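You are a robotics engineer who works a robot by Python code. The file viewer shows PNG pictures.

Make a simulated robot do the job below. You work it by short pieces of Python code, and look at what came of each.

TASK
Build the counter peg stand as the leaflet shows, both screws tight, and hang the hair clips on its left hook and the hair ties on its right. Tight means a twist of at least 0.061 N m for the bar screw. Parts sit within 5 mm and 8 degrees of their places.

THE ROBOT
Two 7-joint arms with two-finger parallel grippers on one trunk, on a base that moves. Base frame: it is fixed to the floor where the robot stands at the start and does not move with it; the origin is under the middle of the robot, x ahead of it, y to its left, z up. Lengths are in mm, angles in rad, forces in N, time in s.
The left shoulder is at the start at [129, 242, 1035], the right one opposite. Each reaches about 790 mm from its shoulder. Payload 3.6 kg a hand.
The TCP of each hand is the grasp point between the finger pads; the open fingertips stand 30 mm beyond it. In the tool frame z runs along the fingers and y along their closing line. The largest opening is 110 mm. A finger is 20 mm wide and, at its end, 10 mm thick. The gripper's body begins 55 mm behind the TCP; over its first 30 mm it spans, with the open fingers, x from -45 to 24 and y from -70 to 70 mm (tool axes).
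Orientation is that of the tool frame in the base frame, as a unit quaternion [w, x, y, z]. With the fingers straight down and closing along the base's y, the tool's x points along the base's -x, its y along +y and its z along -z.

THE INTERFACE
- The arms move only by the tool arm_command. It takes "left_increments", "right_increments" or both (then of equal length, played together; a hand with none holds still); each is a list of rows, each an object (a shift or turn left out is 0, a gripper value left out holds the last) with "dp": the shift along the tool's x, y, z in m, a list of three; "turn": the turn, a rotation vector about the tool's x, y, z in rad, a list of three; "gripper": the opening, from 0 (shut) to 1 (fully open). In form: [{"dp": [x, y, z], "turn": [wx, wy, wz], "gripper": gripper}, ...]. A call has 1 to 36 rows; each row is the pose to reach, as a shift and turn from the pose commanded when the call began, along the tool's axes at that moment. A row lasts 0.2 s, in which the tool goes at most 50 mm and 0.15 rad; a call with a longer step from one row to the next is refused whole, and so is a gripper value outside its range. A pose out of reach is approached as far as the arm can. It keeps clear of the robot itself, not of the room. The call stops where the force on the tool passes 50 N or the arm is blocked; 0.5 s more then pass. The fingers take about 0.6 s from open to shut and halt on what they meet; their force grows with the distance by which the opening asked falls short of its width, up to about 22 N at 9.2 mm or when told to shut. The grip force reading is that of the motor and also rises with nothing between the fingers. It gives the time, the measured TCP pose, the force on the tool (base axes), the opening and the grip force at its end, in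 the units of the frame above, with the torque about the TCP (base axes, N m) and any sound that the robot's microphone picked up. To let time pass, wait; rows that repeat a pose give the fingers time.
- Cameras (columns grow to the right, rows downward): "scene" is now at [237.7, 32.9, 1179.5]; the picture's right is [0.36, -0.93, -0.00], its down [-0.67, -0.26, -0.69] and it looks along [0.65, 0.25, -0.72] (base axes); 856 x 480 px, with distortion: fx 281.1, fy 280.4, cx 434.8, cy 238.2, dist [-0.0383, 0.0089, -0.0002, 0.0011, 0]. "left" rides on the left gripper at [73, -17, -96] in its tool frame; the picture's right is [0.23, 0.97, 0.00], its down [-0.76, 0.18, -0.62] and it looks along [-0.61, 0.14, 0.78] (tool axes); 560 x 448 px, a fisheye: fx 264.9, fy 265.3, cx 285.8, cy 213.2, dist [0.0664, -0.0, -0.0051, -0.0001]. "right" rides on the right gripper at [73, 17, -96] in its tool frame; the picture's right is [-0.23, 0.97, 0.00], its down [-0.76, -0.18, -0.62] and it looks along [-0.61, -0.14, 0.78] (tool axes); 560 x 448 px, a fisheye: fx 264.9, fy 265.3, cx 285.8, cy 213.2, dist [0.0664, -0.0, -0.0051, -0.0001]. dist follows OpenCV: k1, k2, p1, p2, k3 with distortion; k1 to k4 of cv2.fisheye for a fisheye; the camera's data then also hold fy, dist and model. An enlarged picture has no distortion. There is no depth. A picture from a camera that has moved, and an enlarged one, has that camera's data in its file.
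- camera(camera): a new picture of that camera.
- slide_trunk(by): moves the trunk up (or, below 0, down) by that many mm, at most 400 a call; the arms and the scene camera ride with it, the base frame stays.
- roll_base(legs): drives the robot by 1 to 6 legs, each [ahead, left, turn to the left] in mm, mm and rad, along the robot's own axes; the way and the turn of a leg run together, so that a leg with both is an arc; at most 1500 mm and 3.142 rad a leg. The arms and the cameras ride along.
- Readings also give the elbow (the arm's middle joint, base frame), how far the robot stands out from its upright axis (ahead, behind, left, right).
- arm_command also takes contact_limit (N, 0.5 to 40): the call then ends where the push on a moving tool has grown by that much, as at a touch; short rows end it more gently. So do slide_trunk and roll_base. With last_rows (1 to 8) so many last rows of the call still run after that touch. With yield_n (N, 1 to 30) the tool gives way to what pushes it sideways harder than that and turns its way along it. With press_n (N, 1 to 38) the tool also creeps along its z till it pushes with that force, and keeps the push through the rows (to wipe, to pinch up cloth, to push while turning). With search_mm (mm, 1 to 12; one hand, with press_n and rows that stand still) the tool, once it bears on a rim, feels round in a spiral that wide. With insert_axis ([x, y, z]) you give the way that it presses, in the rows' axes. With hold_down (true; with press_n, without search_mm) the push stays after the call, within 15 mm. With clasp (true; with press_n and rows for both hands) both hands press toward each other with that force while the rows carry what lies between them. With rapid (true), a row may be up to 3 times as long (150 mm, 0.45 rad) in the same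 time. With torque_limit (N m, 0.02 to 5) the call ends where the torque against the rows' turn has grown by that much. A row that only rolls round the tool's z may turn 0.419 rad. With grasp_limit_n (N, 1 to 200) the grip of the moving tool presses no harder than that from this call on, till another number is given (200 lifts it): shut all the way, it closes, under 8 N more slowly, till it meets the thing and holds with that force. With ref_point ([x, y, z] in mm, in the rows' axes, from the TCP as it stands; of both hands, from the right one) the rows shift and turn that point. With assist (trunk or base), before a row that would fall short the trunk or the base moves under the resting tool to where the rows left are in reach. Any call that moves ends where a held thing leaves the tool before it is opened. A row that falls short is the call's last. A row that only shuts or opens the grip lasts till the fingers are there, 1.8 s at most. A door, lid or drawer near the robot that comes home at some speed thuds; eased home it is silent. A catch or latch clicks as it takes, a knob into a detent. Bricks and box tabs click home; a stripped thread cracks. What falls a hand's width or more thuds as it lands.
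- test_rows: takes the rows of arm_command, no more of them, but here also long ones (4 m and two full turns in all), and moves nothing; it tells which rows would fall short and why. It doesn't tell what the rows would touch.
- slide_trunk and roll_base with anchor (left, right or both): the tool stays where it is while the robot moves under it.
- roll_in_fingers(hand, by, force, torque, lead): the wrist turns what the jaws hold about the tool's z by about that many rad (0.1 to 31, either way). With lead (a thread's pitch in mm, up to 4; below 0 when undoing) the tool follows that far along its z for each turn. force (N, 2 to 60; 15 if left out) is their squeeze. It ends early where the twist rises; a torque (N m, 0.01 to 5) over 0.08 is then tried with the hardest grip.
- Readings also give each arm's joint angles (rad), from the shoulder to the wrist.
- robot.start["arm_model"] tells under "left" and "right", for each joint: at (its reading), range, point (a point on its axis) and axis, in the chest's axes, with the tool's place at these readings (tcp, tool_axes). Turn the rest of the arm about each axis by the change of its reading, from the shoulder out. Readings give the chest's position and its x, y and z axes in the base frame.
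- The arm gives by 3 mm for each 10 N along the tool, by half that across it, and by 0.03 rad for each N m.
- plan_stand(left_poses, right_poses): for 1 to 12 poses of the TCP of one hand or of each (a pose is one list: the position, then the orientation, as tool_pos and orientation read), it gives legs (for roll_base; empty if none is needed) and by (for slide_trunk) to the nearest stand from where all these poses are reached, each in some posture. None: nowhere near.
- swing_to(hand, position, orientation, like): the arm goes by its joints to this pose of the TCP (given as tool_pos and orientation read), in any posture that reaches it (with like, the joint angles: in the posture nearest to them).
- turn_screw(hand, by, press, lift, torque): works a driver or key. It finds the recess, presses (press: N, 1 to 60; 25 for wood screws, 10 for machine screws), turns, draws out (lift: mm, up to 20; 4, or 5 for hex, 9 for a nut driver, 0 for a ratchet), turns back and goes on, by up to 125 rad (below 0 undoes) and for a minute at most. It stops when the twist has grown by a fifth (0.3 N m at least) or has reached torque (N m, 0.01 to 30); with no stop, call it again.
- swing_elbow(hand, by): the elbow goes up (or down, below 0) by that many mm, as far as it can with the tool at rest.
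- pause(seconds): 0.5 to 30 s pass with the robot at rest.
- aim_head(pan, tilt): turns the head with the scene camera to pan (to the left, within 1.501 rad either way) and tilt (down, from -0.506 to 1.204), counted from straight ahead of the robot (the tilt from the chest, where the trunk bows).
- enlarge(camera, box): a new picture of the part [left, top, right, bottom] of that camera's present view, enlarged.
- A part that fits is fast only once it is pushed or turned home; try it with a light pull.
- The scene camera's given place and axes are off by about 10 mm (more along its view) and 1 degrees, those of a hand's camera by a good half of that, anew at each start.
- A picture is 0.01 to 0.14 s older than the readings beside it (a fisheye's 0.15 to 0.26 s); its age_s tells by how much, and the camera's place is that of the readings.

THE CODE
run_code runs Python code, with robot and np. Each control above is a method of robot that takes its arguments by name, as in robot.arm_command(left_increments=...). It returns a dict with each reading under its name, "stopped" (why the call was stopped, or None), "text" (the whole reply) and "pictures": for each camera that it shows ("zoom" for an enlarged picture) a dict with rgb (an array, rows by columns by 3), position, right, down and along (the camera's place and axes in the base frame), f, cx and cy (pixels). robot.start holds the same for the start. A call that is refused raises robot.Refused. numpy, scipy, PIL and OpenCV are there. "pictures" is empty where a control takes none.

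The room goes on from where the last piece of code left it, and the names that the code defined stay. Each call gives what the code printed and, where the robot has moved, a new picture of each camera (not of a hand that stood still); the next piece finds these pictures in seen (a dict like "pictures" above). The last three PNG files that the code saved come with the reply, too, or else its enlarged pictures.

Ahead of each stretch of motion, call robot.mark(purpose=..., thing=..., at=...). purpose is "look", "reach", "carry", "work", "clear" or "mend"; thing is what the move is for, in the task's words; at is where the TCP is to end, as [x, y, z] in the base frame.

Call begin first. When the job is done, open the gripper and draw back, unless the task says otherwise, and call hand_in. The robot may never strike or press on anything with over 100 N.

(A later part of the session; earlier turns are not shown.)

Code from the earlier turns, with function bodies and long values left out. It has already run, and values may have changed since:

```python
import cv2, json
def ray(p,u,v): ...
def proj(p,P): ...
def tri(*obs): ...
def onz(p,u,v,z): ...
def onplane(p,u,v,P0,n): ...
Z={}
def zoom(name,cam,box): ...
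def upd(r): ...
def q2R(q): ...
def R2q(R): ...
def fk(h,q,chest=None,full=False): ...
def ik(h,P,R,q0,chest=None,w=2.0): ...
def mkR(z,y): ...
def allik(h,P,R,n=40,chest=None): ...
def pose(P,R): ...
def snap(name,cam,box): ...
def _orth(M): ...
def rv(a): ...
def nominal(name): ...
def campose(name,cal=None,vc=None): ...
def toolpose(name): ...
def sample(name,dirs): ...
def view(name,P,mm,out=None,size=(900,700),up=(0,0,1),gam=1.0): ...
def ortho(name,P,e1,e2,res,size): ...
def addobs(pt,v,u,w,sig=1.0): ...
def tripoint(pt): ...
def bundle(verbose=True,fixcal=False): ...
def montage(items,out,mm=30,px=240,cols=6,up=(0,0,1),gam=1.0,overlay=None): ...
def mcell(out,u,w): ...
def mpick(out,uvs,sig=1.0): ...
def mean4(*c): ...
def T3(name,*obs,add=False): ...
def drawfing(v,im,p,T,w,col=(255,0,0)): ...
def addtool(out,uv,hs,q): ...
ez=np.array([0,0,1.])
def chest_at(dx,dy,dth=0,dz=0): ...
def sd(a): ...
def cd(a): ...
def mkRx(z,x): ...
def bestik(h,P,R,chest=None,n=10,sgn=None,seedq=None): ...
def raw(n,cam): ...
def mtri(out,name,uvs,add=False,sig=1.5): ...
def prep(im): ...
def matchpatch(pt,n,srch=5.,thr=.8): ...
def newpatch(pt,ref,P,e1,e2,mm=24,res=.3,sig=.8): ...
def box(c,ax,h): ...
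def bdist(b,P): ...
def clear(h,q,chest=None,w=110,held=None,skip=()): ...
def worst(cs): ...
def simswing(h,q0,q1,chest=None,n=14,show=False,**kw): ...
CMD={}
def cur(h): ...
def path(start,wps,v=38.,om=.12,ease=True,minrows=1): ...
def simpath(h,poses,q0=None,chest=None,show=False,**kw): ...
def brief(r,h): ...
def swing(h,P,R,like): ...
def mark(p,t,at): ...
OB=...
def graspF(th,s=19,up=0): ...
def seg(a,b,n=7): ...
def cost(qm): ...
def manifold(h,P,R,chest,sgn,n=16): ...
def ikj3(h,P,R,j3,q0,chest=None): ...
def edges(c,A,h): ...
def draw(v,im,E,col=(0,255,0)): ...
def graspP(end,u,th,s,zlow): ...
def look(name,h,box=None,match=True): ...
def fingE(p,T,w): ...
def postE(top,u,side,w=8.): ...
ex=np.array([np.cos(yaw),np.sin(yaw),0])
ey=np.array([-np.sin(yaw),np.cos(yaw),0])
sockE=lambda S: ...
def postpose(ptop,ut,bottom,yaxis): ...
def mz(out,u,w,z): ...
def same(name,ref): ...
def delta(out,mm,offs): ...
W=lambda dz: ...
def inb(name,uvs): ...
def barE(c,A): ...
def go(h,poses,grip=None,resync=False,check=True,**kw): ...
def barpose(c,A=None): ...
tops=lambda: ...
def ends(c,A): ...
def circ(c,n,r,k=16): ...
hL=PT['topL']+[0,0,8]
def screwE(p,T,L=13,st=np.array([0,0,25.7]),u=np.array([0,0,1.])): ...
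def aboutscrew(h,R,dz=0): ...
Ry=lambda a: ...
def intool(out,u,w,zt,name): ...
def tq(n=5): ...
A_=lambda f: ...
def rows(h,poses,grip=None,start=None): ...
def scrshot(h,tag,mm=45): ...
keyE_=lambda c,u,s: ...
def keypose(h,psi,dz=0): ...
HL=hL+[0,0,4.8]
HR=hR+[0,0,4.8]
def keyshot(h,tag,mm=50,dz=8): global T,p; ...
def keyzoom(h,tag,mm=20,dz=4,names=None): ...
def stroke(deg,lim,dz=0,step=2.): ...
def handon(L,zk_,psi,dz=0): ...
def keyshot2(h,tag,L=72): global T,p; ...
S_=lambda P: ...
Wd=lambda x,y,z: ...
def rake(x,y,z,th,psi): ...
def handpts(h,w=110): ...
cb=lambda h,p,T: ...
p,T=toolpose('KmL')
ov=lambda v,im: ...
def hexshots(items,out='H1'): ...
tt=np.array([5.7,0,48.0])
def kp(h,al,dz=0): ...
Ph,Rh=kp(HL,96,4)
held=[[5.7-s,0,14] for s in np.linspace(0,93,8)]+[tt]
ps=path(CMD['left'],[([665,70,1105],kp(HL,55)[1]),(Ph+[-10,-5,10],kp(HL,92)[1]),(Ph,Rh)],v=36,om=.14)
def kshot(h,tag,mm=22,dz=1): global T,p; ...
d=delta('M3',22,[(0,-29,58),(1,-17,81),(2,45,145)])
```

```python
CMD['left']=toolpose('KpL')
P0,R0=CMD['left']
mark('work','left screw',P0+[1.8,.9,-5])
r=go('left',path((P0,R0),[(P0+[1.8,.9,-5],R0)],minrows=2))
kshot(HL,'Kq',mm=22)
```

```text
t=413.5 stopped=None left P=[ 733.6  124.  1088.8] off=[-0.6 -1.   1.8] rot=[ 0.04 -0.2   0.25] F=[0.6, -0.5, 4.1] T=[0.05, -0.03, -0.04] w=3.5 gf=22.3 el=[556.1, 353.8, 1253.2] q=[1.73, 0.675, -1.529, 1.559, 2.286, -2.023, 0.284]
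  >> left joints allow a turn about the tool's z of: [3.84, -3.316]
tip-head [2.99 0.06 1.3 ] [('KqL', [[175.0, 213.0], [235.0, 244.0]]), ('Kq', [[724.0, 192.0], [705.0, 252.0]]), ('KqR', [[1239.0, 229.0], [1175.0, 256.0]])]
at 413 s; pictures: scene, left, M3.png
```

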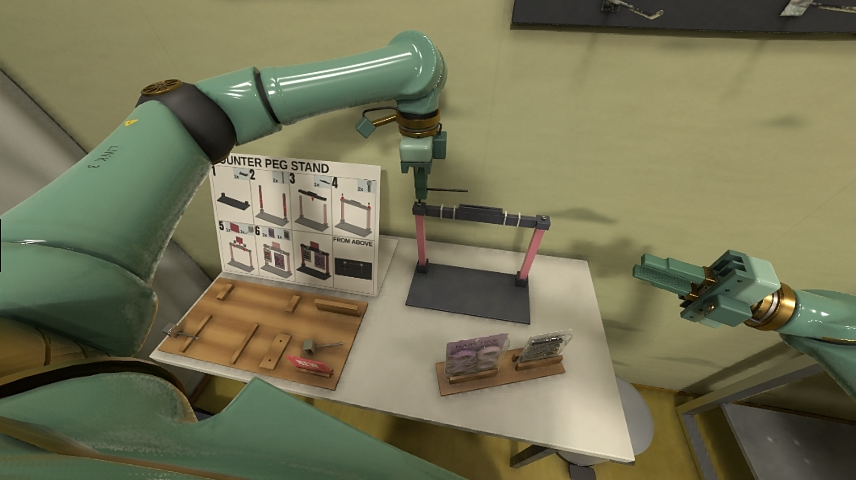

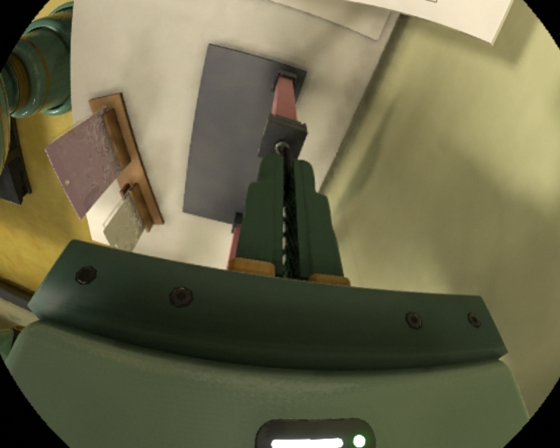

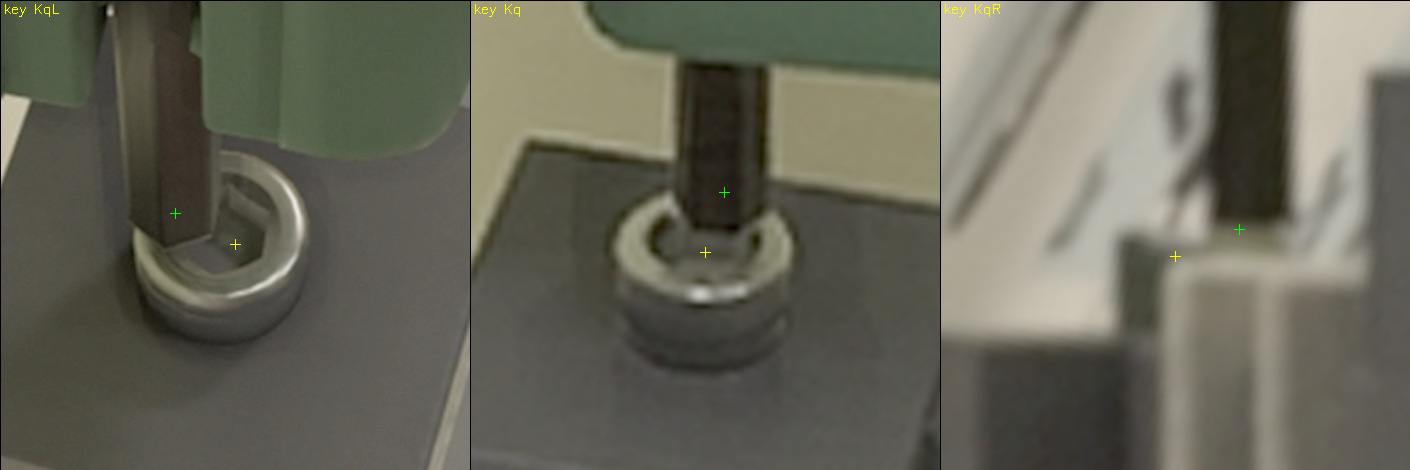

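```python
d=delta('M3',22,[(0,50,21),(1,-18,41),(2,-44,10)])
P0,R0=CMD['left']
r=go('left',[(P0+[0,0,1.5],R0),(P0+[-1.,-.1,1.5],R0),(P0+[-2.,-.15,1.5],R0)])
kshot(HL,'Kr',mm=22)
```

```text
delta [-2.32 -0.01 -0.55] res [-0.17 -0.01  0.1  -0.11 -0.26  0.09]
t=414.2 stopped=None left P=[ 733.6  125.1 1089. ] off=[1.4 0.2 0.5] rot=[ 0.04 -0.2   0.25] F=[-0.3, -0.3, -1.1] T=[0.0, 0.01, 0.0] w=3.5 gf=22.0 el=[554.7, 350.0, 1257.5] q=[1.731, 0.679, -1.531, 1.564, 2.29, -2.025, 0.29]
  >> left joints allow a turn about the tool's z of: [3.84, -3.316]
tip-head [1.92 0.16 1.31] [('KrL', [[196.0, 221.0], [235.0, 244.0]]), ('Kr', [[715.0, 205.0], [705.0, 252.0]]), ('KrR', [[1216.0, 228.0], [1175.0, 256.0]])]
at 414 s; pictures: scene, M3.png
```

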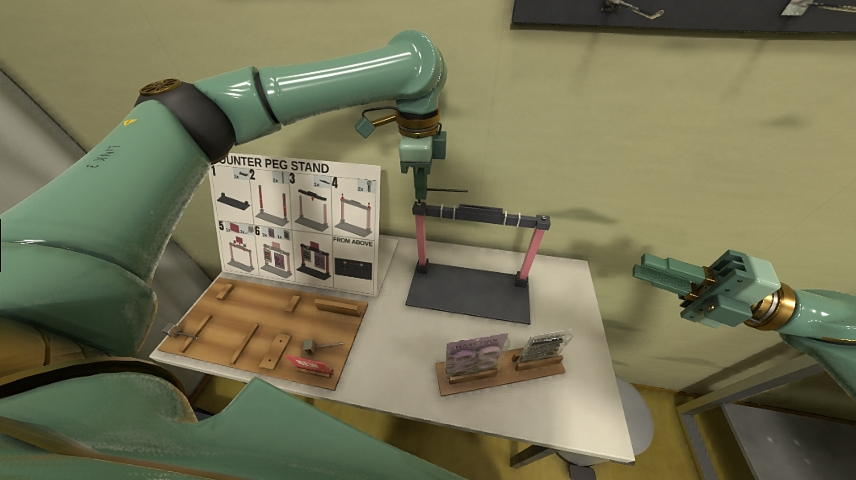

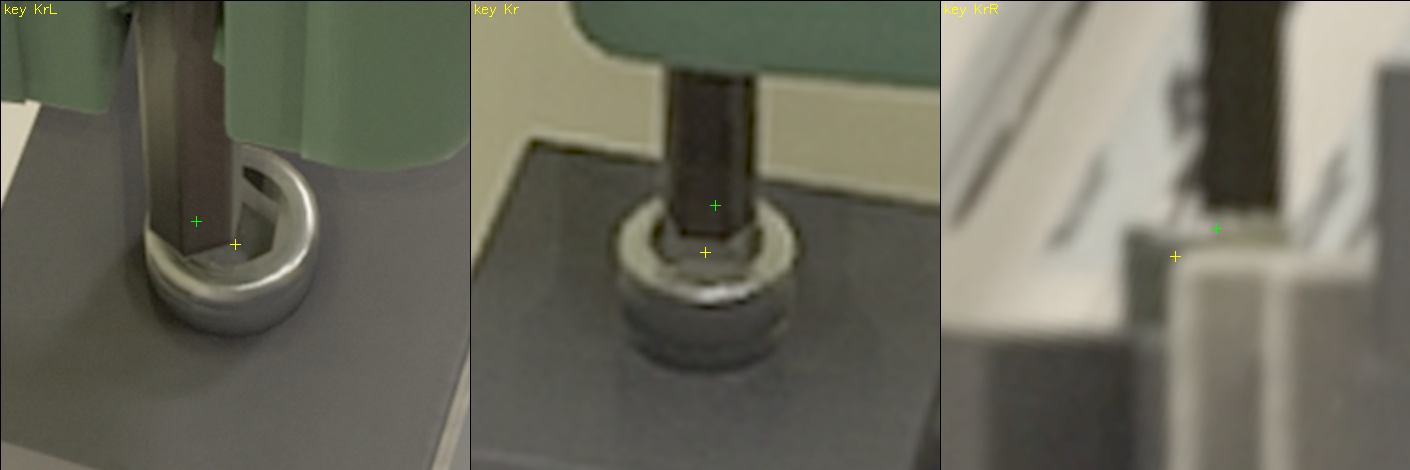

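```python
d=delta('M3',22,[(0,40,6),(1,-4,36),(2,-27,20)])
P0,R0=CMD['left']
r=go('left',[(P0+[-.8,-.25,0],R0),(P0+[-1.5,-.5,-.2],R0)])
kshot(HL,'Ks',mm=22)
```

```text
delta [-1.54 -0.56 -0.86] res [-0.23  0.13  0.22  0.02 -0.23 -0.07]
t=415.0 stopped=None left P=[ 730.9  124.9 1088.4] off=[0.2 0.5 0.1] rot=[ 0.04 -0.2   0.25] F=[-0.4, 0.2, -0.3] T=[0.03, -0.03, -0.01] w=3.5 gf=22.5 el=[557.4, 356.6, 1255.6] q=[1.733, 0.682, -1.531, 1.576, 2.29, -2.023, 0.295]
  >> left joints allow a turn about the tool's z of: [3.84, -3.316]
tip-head [-0.81 -0.32 -0.01] [('KsL', [[254.0, 245.0], [235.0, 244.0]]), ('Ks', [[706.0, 264.0], [705.0, 252.0]]), ('KsR', [[1158.0, 257.0], [1175.0, 256.0]])]
at 415 s; pictures: scene, M3.png
```

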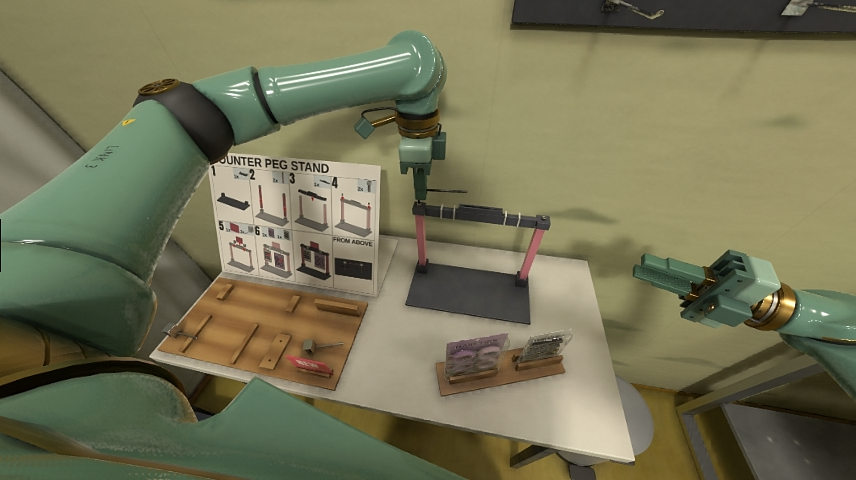

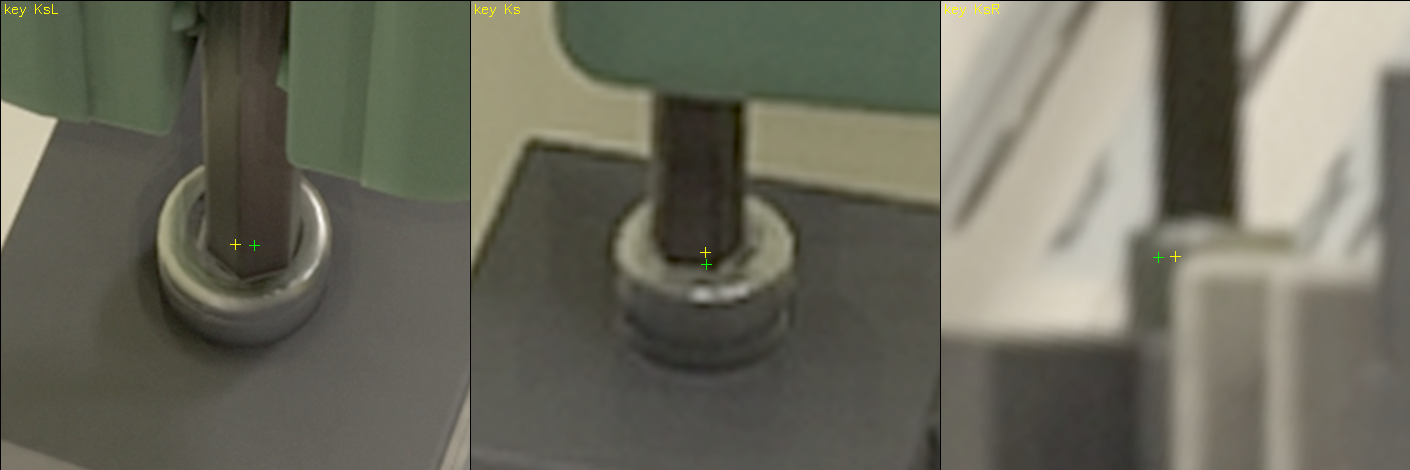

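```python
d=delta('M3',22,[(0,-8,-6),(1,6,8),(2,21,10)])
P0,R0=CMD['left']
r=go('left',[(P0+[.5,-.1,-1.0*i],R0) for i in range(1,7)],contact_limit=4)
kshot(HL,'Kt',mm=22)
```

```text
delta [ 0.67 -0.27 -0.62] res [-0.13  0.07  0.19 -0.24 -0.29  0.15]
t=416.8 stopped=stopped in row 6 (left hand): the force on the tool changed by as much as was asked; the commanded pose now lies on the row's line, as far along as the tool got left P=[ 732.5  125.5 1086.7] off=[1.3 1.2 4.4] rot=[ 0.04 -0.2   0.25] F=[0.0, 0.3, 2.4] T=[0.06, 0.02, 0.01] w=3.5 gf=22.4 el=[555.7, 351.4, 1253.8] q=[1.724, 0.681, -1.531, 1.573, 2.281, -2.018, 0.29]
  >> left joints allow a turn about the tool's z of: [3.84, -3.316] | stopped in row 6 (left hand): the force on the tool changed by as much as was asked; the commanded pose now lies on the row's line, as far along as the tool got
tip-head [ 0.54  0.27 -1.98] [('KtL', [[222.0, 263.0], [235.0, 244.0]]), ('Kt', [[703.0, 276.0], [705.0, 252.0]]), ('KtR', [[1186.0, 299.0], [1175.0, 256.0]])]
at 417 s; pictures: scene, left, M3.png
```

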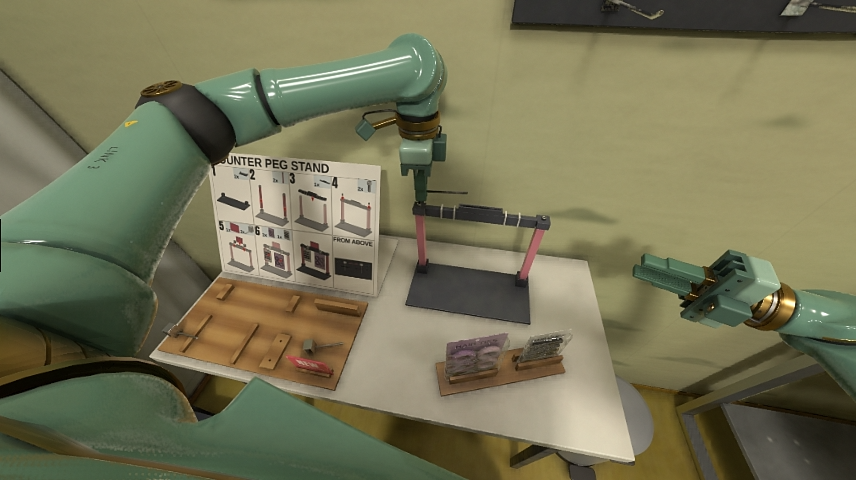

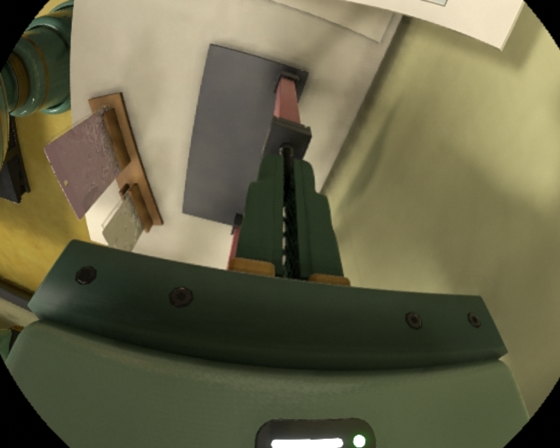

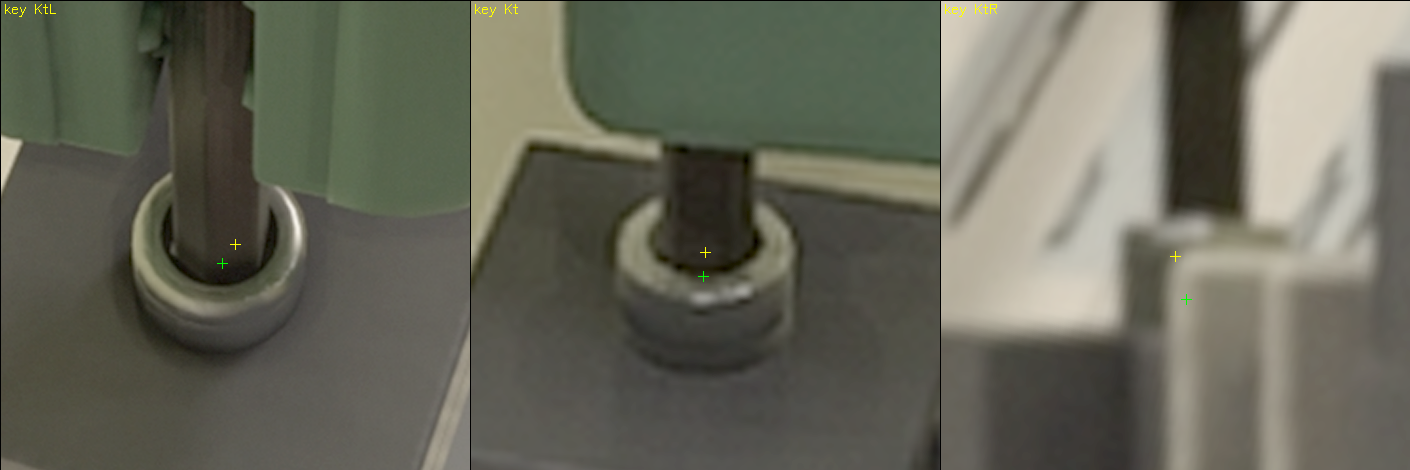

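```python
mark('work','left screw',CMD['left'][0])
a0=[upd(robot.pause(seconds=.5))]
x=a0[0];P,R=cur('left');print('before',x['left_wrist_torque'],x['left_mean force'])
r=stroke(60,.12,0,2.5)
print(r['text'][:600])
kshot(HL,'Ku',mm=22)
```

```text
before [0.07, -0.03, -0.02] [-0.01, 0.77, 1.8]
t=418.9 stopped=stopped in row 6 (left hand): the torque grew by the amount asked; the commanded pose is now the measured one left P=[ 729.1  124.1 1085.9] off=[ 2.  -3.4 -0.8] rot=[ 0.12  0.04 49.77] F=[1.1, 0.3, -0.8] T=[0.01, -0.01, 0.03] w=3.5 gf=22.2 el=[554.0, 354.9, 1249.9] q=[1.703, 0.684, -1.497, 1.585, 2.279, -2.044, 0.133]
  >> left joints allow a turn about the tool's z of: [3.665, -3.491] | stopped in row 6 (left hand): the torque grew by the amount asked; the commanded pose is now the measured one
turned [  0.1   0.1 -10.2] twist about screw [0.036, 0.009, 0.03, -0.001] F [-0.15, 0.68, -1.23]
clock: 418.9
left_tool_pos: [729.1, 124.1, 1085.9]
left_orientation: [-0.001, 0.708, 0.706, 0.001]
left_wrist_force: [1.1, 0.3, -0.8]
left_wrist_torque: [0.01, -0.01, 0.03]
left_gripper_width: 3.5
left_gripper_force: 22.2
left_joint angles: [1.703, 0.684, -1.497, 1.585, 2.279, -2.044, 0.133]
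left_elbow: [554.0, 354.9, 1249.9]
right_tool_pos: [639.5, -269.8, 1061.7]
right_orientation: [0.704, -0.702, 0.074, -0.073]
right_wrist_force: [0.6, -0.1, 0.3]
right_wrist_torque: [-0.01, 0.01, -0.05]
right_gripper_width: 15.5
right_gripper_force: 0.0
right_joint angles: [0.593, 0.843, -0.546, 1.593, -1.0
tip-head [-0.78 -0.84 -2.06] [('KuL', [[255.0, 250.0], [235.0, 244.0]]), ('Ku', [[717.0, 299.0], [705.0, 252.0]]), ('KuR', [[1160.0, 301.0], [1175.0, 256.0]])]
at 420 s; pictures: scene, left, M3.png
```

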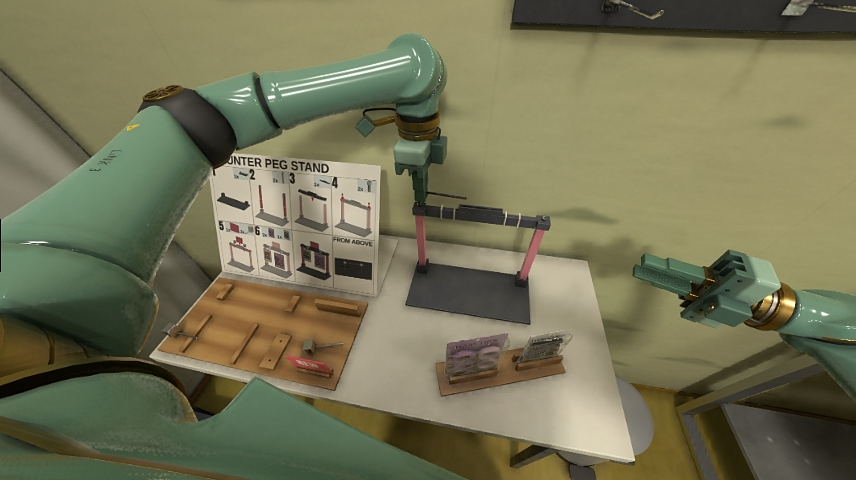

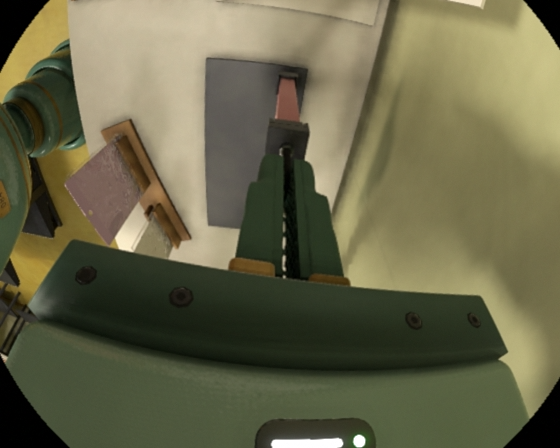

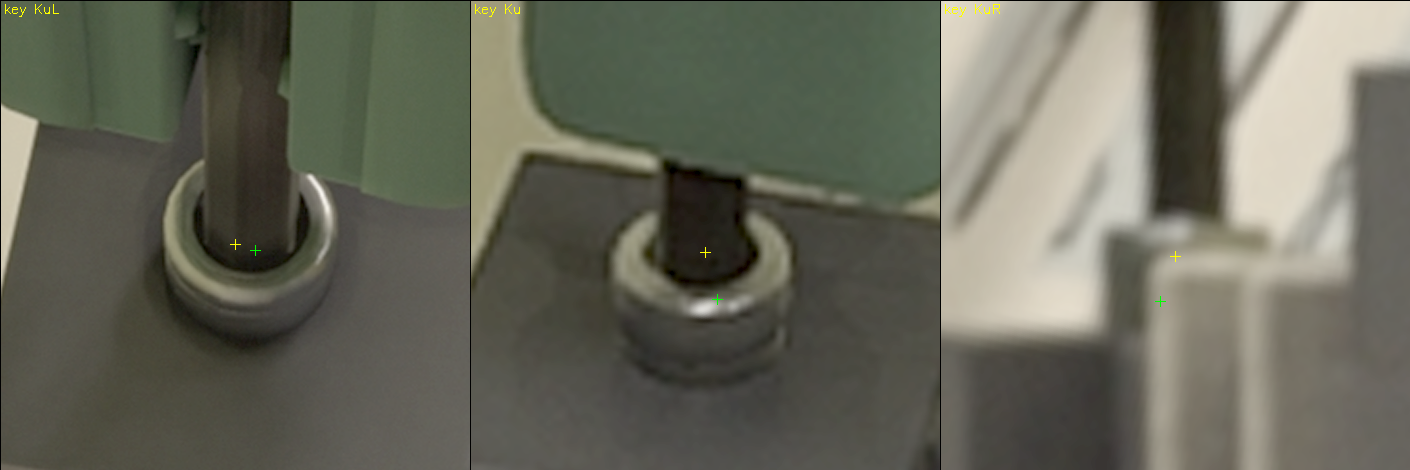

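```python
r=stroke(20,.12,0,1.)
kshot(HL,'Kv',mm=22)
```

```text
t=423.0 stopped=stopped in row 8 (left hand): the torque grew by the amount asked; the commanded pose is now the measured one left P=[ 728.7  124.1 1086. ] off=[ 1.6 -0.4  0.1] rot=[-0.06  0.1  14.49] F=[-0.1, -0.2, -1.0] T=[-0.02, 0.02, 0.04] w=3.5 gf=22.2 el=[553.3, 356.1, 1248.6] q=[1.691, 0.682, -1.48, 1.585, 2.281, -2.061, 0.047]
  >> left joints allow a turn about the tool's z of: [3.491, -3.491] | stopped in row 8 (left hand): the torque grew by the amount asked; the commanded pose is now the measured one
turned [-0.1  0.1 -5.5] twist about screw [0.04, 0.058, 0.06, 0.089] F [-0.07, 1.09, -1.5]
tip-head [-0.83 -0.46 -2.07] [('KvL', [[254.0, 256.0], [235.0, 244.0]]), ('Kv', [[709.0, 298.0], [705.0, 252.0]]), ('KvR', [[1158.0, 301.0], [1175.0, 256.0]])]
at 425 s; pictures: scene, left, M3.png
```

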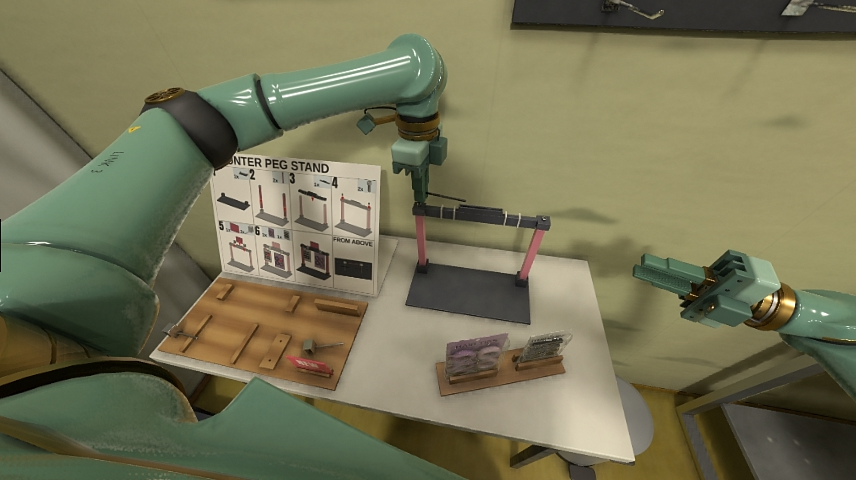

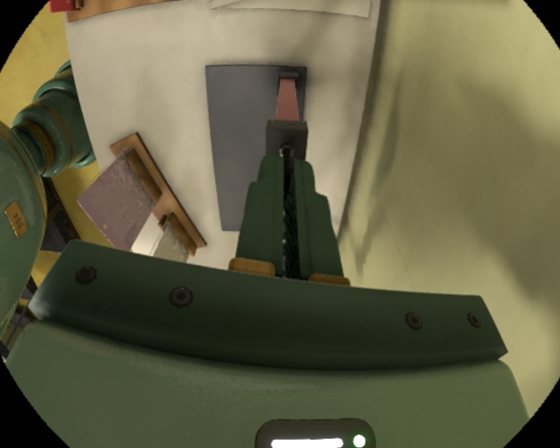

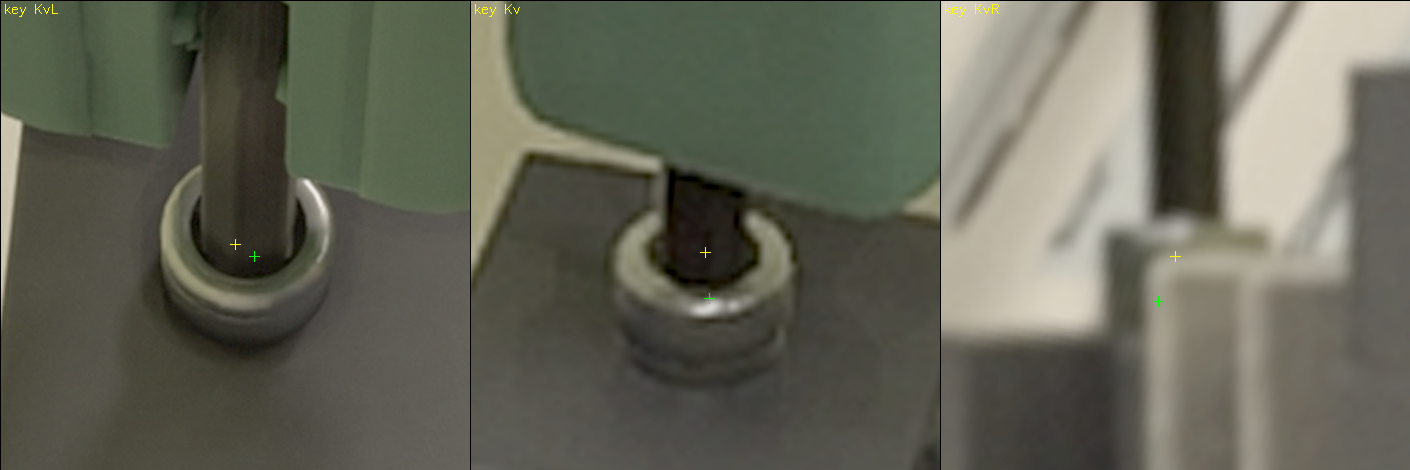

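```python
def twist(n=5):
    a=[upd(robot.pause(seconds=.5)) for i in range(n)]
    P,R=cur('left')
    m=[float(x['left_wrist_torque'][2]-np.cross(R@tt/1000,x.get('left_mean force',x['left_wrist_force']))[2]) for x in a]
    print('twist',np.round(m,3),'mean',round(np.mean(m),3),'F',a[-1]['left_mean force'])
x=robot.camera(camera='left');print(x.keys())
r=stroke(6,.15,0,1.)
twist(3)
kshot(HL,'Kw',mm=22)
```

```text
dict_keys(['stopped', 'text', 'taken', 'pictures'])
t=426.6 stopped=None left P=[ 729.2  124.3 1086. ] off=[1.1 0.1 0. ] rot=[ 0.01  0.17 -0.09] F=[-0.5, 0.3, -1.4] T=[0.01, 0.03, 0.17] w=3.5 gf=22.0 el=[555.5, 354.3, 1245.2] q=[1.679, 0.679, -1.463, 1.578, 2.285, -2.082, -0.049]
  >> left joints allow a turn about the tool's z of: [3.316, -3.665]
turned [ 0.   0.2 -6.1] twist about screw [0.167, 0.148, 0.12, 0.161] F [0.29, 0.96, -1.42]
twist [0.168 0.15  0.098] mean 0.139 F [-0.23, 0.62, -1.29]
tip-head [ 0.2  -0.26 -2.5 ] [('KwL', [[231.0, 261.0], [235.0, 244.0]]), ('Kw', [[712.0, 291.0], [705.0, 252.0]]), ('KwR', [[1180.0, 310.0], [1175.0, 256.0]])]
at 430 s; pictures: scene, left, M3.png
```

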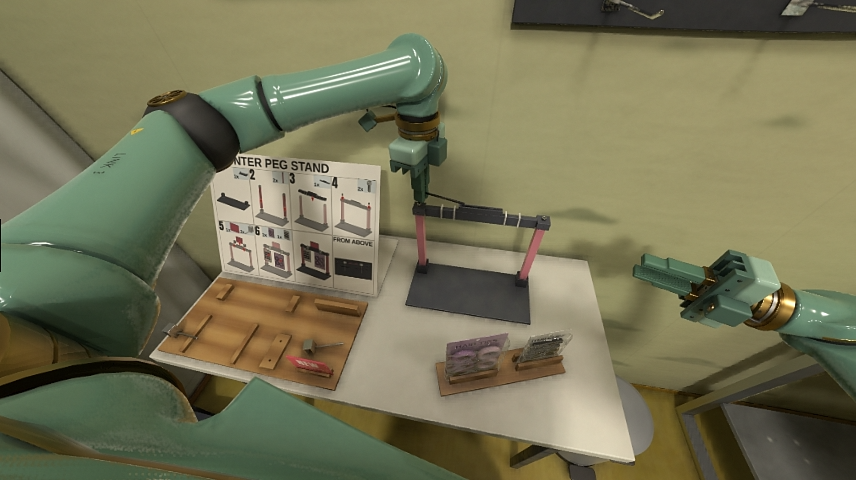

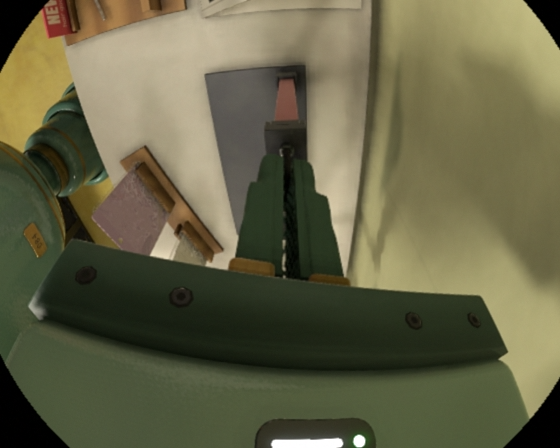

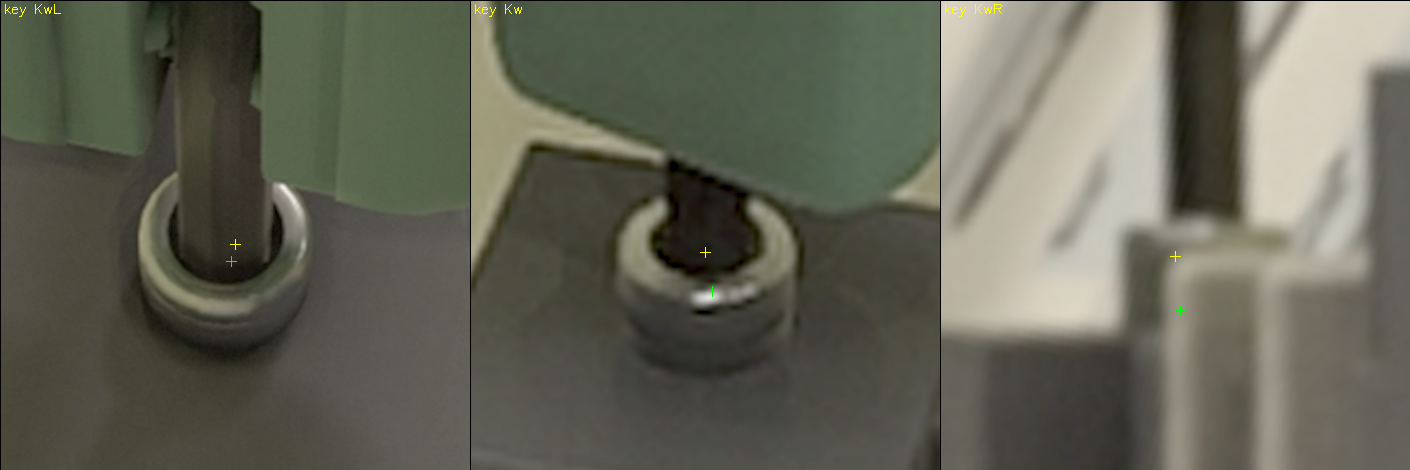

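```python
def unwind(deg,n=3):
    P0,R0=CMD['left'];tip=P0+R0@tt
    ps=[]
    for i in range(1,n+1):
        R=rv([0,0,np.radians(deg*i/n)])@R0;ps.append((tip-R@tt,R))
    return go('left',ps)
mark('clear','left screw',CMD['left'][0]+[0,0,10])
r=unwind(12)
twist(2)
snap('Kx','scene',[380,170,600,250])
view('Kx',HL,40,'V')
# plan the way to the right screw
P0,R0=CMD['left'];print(np.degrees(np.arctan2(R0[:,0]@ey,R0[:,0]@ex)))
Pt,Rt=kp(HR,113,5)
psK=path((P0,R0),[(P0+[0,0,9],R0)],v=4,minrows=3)
ps2=path(psK[-1],[(P0+[0,0,13],R0),((P0+Pt)/2+[0,0,14],kp(HR,95,0)[1]),(Pt+[0,4,3],Rt),(Pt,Rt)],v=30)
print(len(psK),len(ps2),Pt)
print(OB.keys())
print(simpath('left',psK+ps2,w=3.5))
```

```text
t=430.8 stopped=None left P=[ 730.3  124.2 1085.5] off=[ 1.   0.1 -0.5] rot=[-0.24 -0.25 -0.16] F=[-0.3, 0.3, 0.3] T=[0.03, -0.02, -0.02] w=3.5 gf=21.7 el=[553.0, 353.3, 1252.0] q=[1.705, 0.684, -1.499, 1.583, 2.274, -2.037, 0.134]
  >> left joints allow a turn about the tool's z of: [3.665, -3.491]
twist [ 0.01  -0.031] mean -0.011 F [-0.23, 0.62, 0.65]
86.05099314054421
5 11 [ 750.286 -113.922 1092.366]
dict_keys(['table', 'leaf', 'wall', 'shelf', 'ties', 'clips', 'sign', 'blk', 'bar', 'hook1', 'tray', 'sockL', 'sockR', 'postR', 'scr', 'postL', 'whook', 'board', 'plate', 'chan', 'endL', 'endR'])
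sim 16 rows err 0.0 margin 0.29 {'upper': (189, 'wall', 10), 'fore': (7, 'whook', 14), 'wrist': (12, 'whook', 14), 'body': (41, 'wall', 13), 'fing': (17, 'endL', 0)}
[ 1.772 -0.107 -1.606  0.775  2.315 -1.964  0.551]
at 432 s; pictures: scene, left, V.png
```

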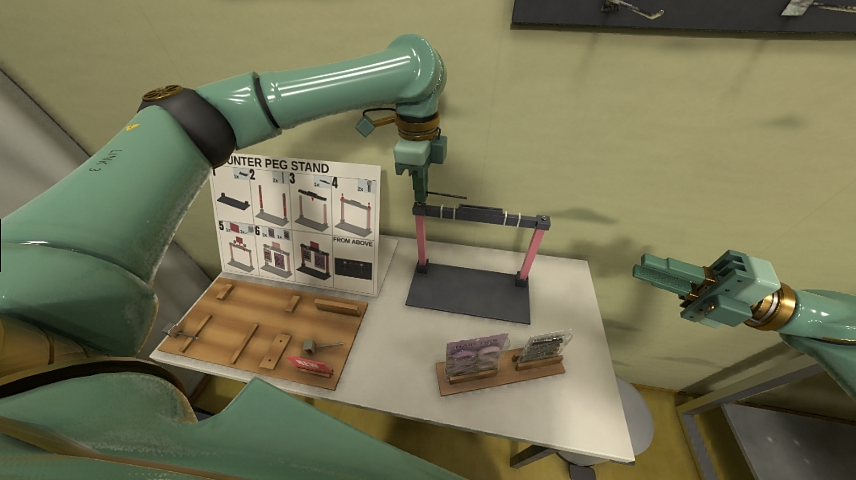

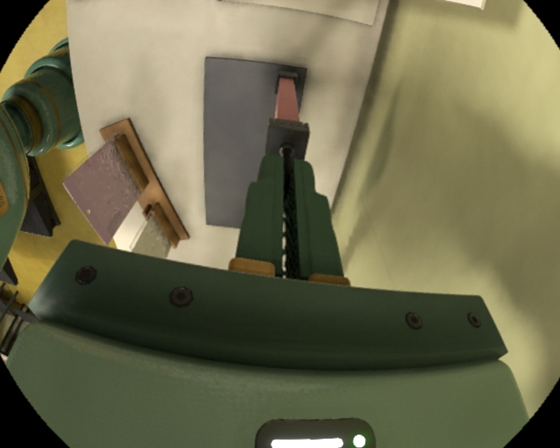

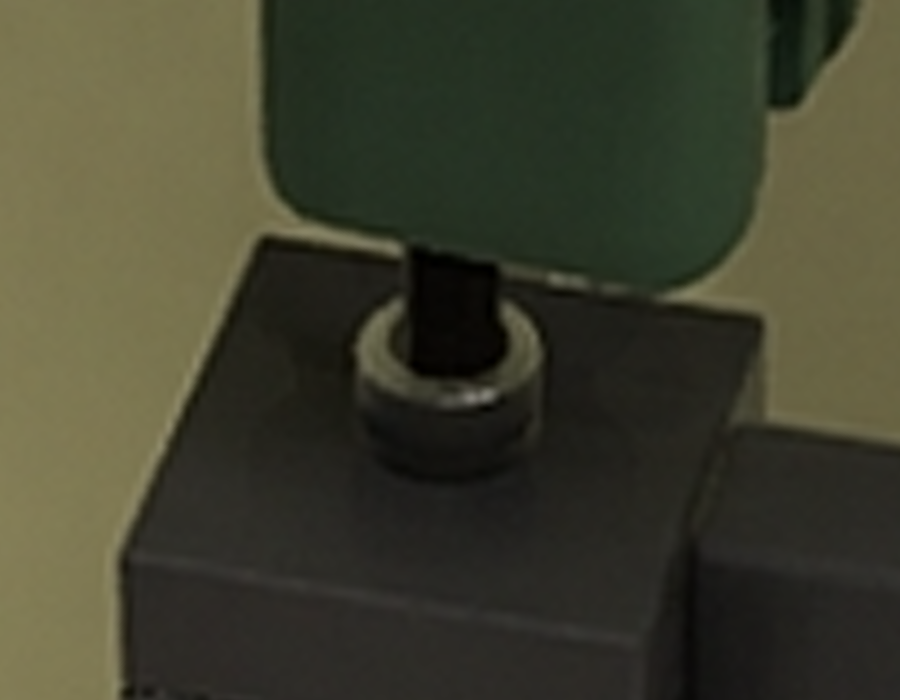

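```python
P0,R0=CMD['left']
Pt,Rt=kp(HR,113,4)
psK=path((P0,R0),[(P0+[0,0,9],R0)],v=4,minrows=3)
Pm=(P0+Pt)/2-22*ex;Pm[2]=1094
ps2=path(psK[-1],[(P0+[0,0,10]-10*ex-35*ey,kp(HR,90,0)[1]),(Pm,kp(HR,100,0)[1]),(Pt-9*ex+35*ey+[0,0,2],kp(HR,111,0)[1]),(Pt,Rt)],v=30)
print(len(psK),len(ps2),Pt,np.array([S_(P+R@tt) for P,R in ps2]).round(0).tolist())
print(simpath('left',psK+ps2,w=3.5))
mark('clear','left screw',psK[-1][0])
r=go('left',psK)
print(r['left_wrist_force'])
if abs(r['left_wrist_force'][2])<2.5:
    mark('carry','hex key to the right screw',Pt)
    r=go('left',ps2)
    look('KyL','left',[240,100,334,194],False);snap('Ky','scene',[380,170,600,250]);snap('KyR','right',[200,0,400,94])
    p,T=toolpose('KyL')
    def ov(v,im):
        for P,col in((p+T@tt,(0,255,0)),(HR,(255,255,0))):
            u,w=proj(v,P)[0];cv2.drawMarker(im,(int(round(u)),int(round(w))),col,cv2.MARKER_CROSS,10,1)
    montage([('key',n,HR+[0,0,1]) for n in('KyL','Ky','KyR')],'M3',mm=22,px=470,cols=3,gam=.6,overlay=ov)
```

```text
5 11 [ 750.286 -113.922 1091.366] [[-4.0, 111.0, 1047.0], [-10.0, 92.0, 1048.0], [-14.0, 65.0, 1048.0], [-18.0, 39.0, 1047.0], [-21.0, 13.0, 1046.0], [-23.0, -14.0, 1046.0], [-19.0, -40.0, 1046.0], [-13.0, -66.0, 1046.0], [-7.0, -92.0, 1045.0], [-2.0, -111.0, 1044.0], [-0.0, -120.0, 1043.0]]
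sim 16 rows err 0.0 margin 0.29 {'upper': (189, 'wall', 10), 'fore': (10, 'whook', 15), 'wrist': (15, 'whook', 15), 'body': (42, 'wall', 15), 'fing': (17, 'endL', 0)}
[ 1.769 -0.107 -1.603  0.776  2.311 -1.964  0.552]
t=433.1 stopped=None left P=[ 730.6  124.5 1094.8] off=[ 1.3  0.4 -0.2] rot=[-0.16 -0.33 -0.16] F=[-0.5, -0.2, -0.5] T=[0.07, 0.0, 0.02] w=3.5 gf=22.1 el=[556.9, 354.8, 1254.0] q=[1.724, 0.684, -1.501, 1.58, 2.3, -2.053, 0.14]
  >> left joints allow a turn about the tool's z of: [3.665, -3.491]
[-0.5, -0.2, -0.5]
t=435.8 stopped=None left P=[ 751.  -114.7 1091.1] off=[ 0.7 -0.8 -0.3] rot=[ 0.16  0.04 -0.2 ] F=[-0.1, -0.7, -0.5] T=[0.02, 0.01, 0.0] w=3.5 gf=21.8 el=[570.9, 114.8, 1267.8] q=[1.772, -0.105, -1.604, 0.782, 2.314, -1.965, 0.552]
  >> left joints allow a turn about the tool's z of: [3.665, -2.618]
at 436 s; pictures: scene, left, M3.png
```

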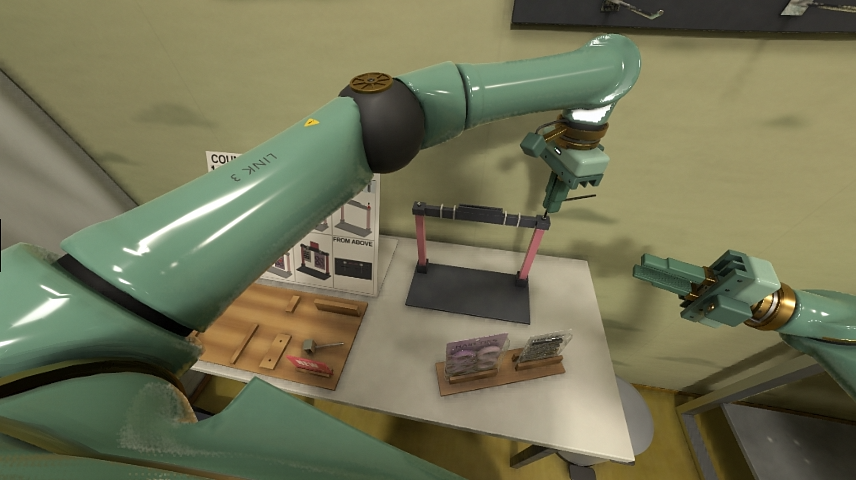

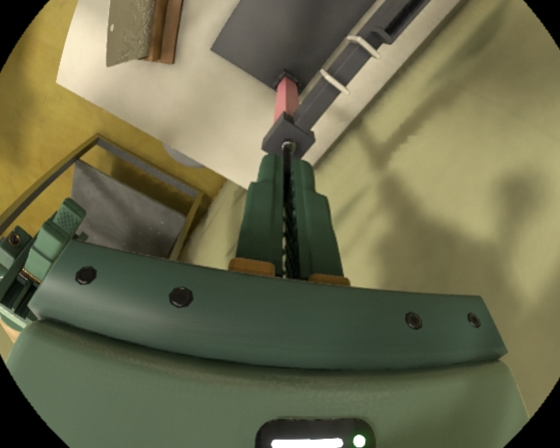

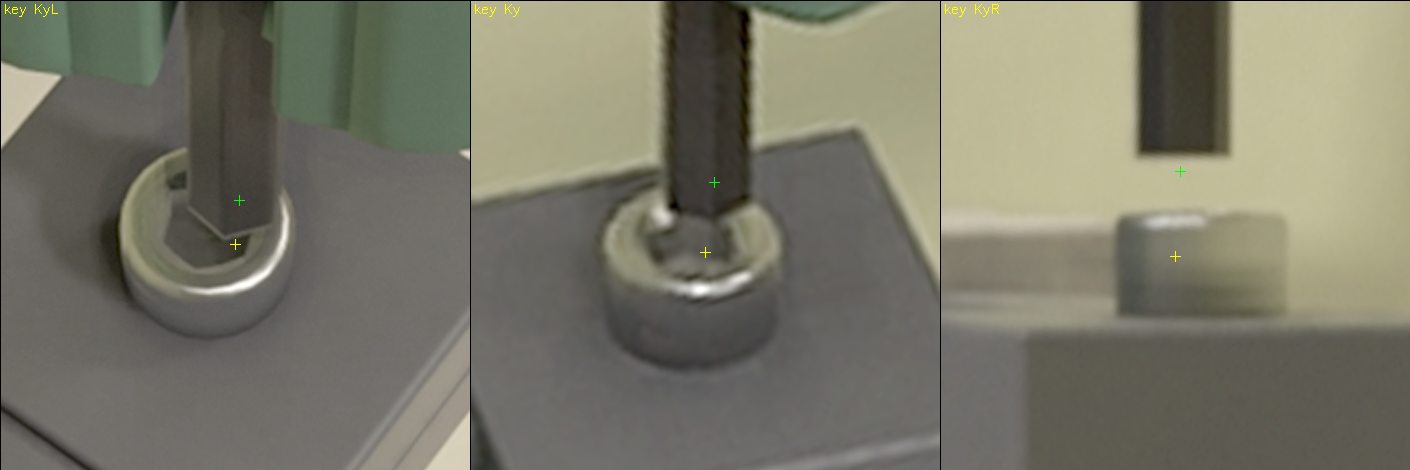

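```python
d=delta('M3',22,[(0,-27,22),(1,-17,47),(2,18,58)])
def kshot(h,tag,mm=22,dz=1,rbox=[200,0,400,94]):
    global p,T
    look(tag+'L','left',[240,100,334,194],False);snap(tag,'scene',[380,170,600,250]);snap(tag+'R','right',rbox);p,T=toolpose(tag+'L');tip=p+T@tt
    def ov(v,im):
        for P,col in((tip,(0,255,0)),(h,(255,255,0))):
            u,w=proj(v,P)[0];cv2.drawMarker(im,(int(round(u)),int(round(w))),col,cv2.MARKER_CROSS,10,1)
    montage([('key',n,h+[0,0,dz]) for n in(tag+'L',tag,tag+'R')],'M3',mm=mm,px=470,cols=3,gam=.6,overlay=ov)
P0,R0=CMD['left']
mark('work','right screw',P0+d+[0,0,-2.5])
dd=np.array([d[0]*.85,d[1]*.85,d[2]+1.2])
r=go('left',[(P0+dd*.5,R0),(P0+dd,R0)])
kshot(HR,'Kz')
```

```text
delta [ 0.92  0.66 -2.97] res [ 0.13  0.1  -0.06 -0.35 -0.07  0.24]
t=436.4 stopped=None left P=[ 750.  -113.4 1088. ] off=[-1.1 -0.  -1.6] rot=[ 0.06  0.1  -0.2 ] F=[0.1, -0.4, 0.0] T=[0.0, -0.02, -0.02] w=3.5 gf=21.9 el=[574.4, 114.0, 1268.1] q=[1.765, -0.105, -1.604, 0.778, 2.307, -1.962, 0.545]
  >> left joints allow a turn about the tool's z of: [3.665, -2.618]
at 436 s; pictures: scene, M3.png
```

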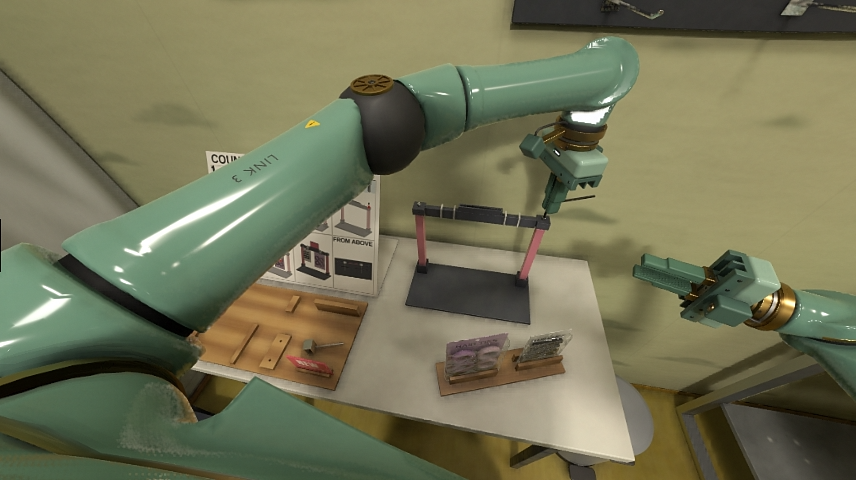

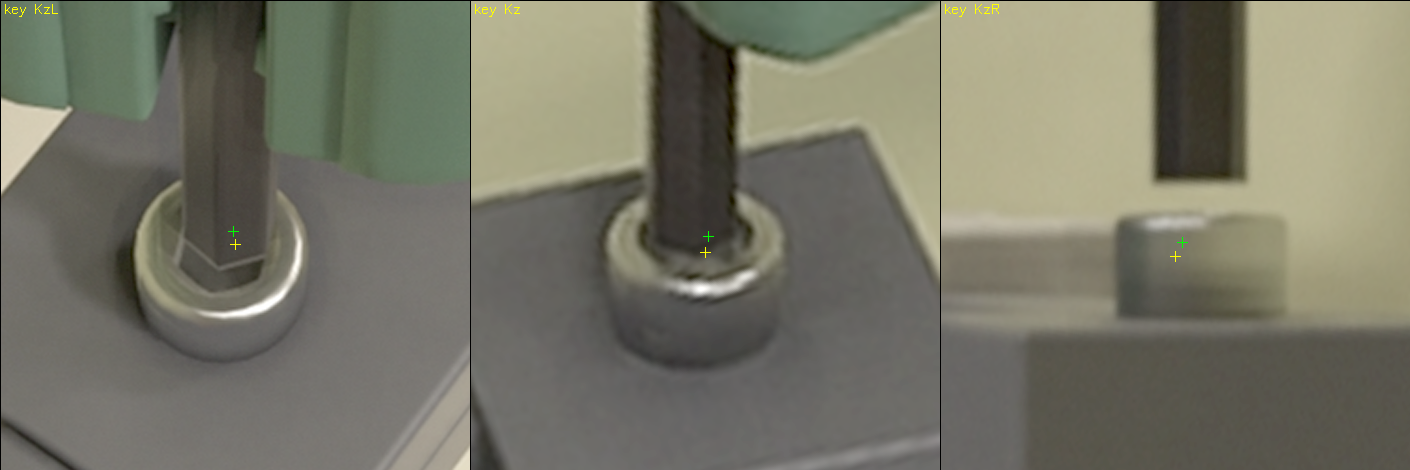

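```python
d=delta('M3',22,[(0,-6,15),(1,0,16),(2,1,34)])
P0,R0=CMD['left']
r=go('left',[(P0+[d[0]*.8,d[1]*.8,-1.0*i],R0) for i in range(1,8)],contact_limit=4)
kshot(HR,'La')
```

```text
delta [ 0.19  0.09 -1.44] res [ 0.08 -0.14 -0.13  0.27  0.12 -0.16]
t=438.3 stopped=stopped in row 7 (left hand): the force on the tool changed by as much as was asked; the commanded pose now lies on the row's line, as far along as the tool got left P=[ 750.5 -114.  1085.9] off=[-0.7 -0.7  3.3] rot=[ 0.06  0.1  -0.2 ] F=[-1.2, -0.9, -0.6] T=[-0.03, 0.02, 0.0] w=3.5 gf=21.8 el=[571.0, 115.4, 1265.9] q=[1.759, -0.101, -1.604, 0.784, 2.299, -1.955, 0.543]
  >> left joints allow a turn about the tool's z of: [3.665, -2.618] | stopped in row 7 (left hand): the force on the tool changed by as much as was asked; the commanded pose now lies on the row's line, as far along as the tool got
at 438 s; pictures: scene, left, M3.png
```

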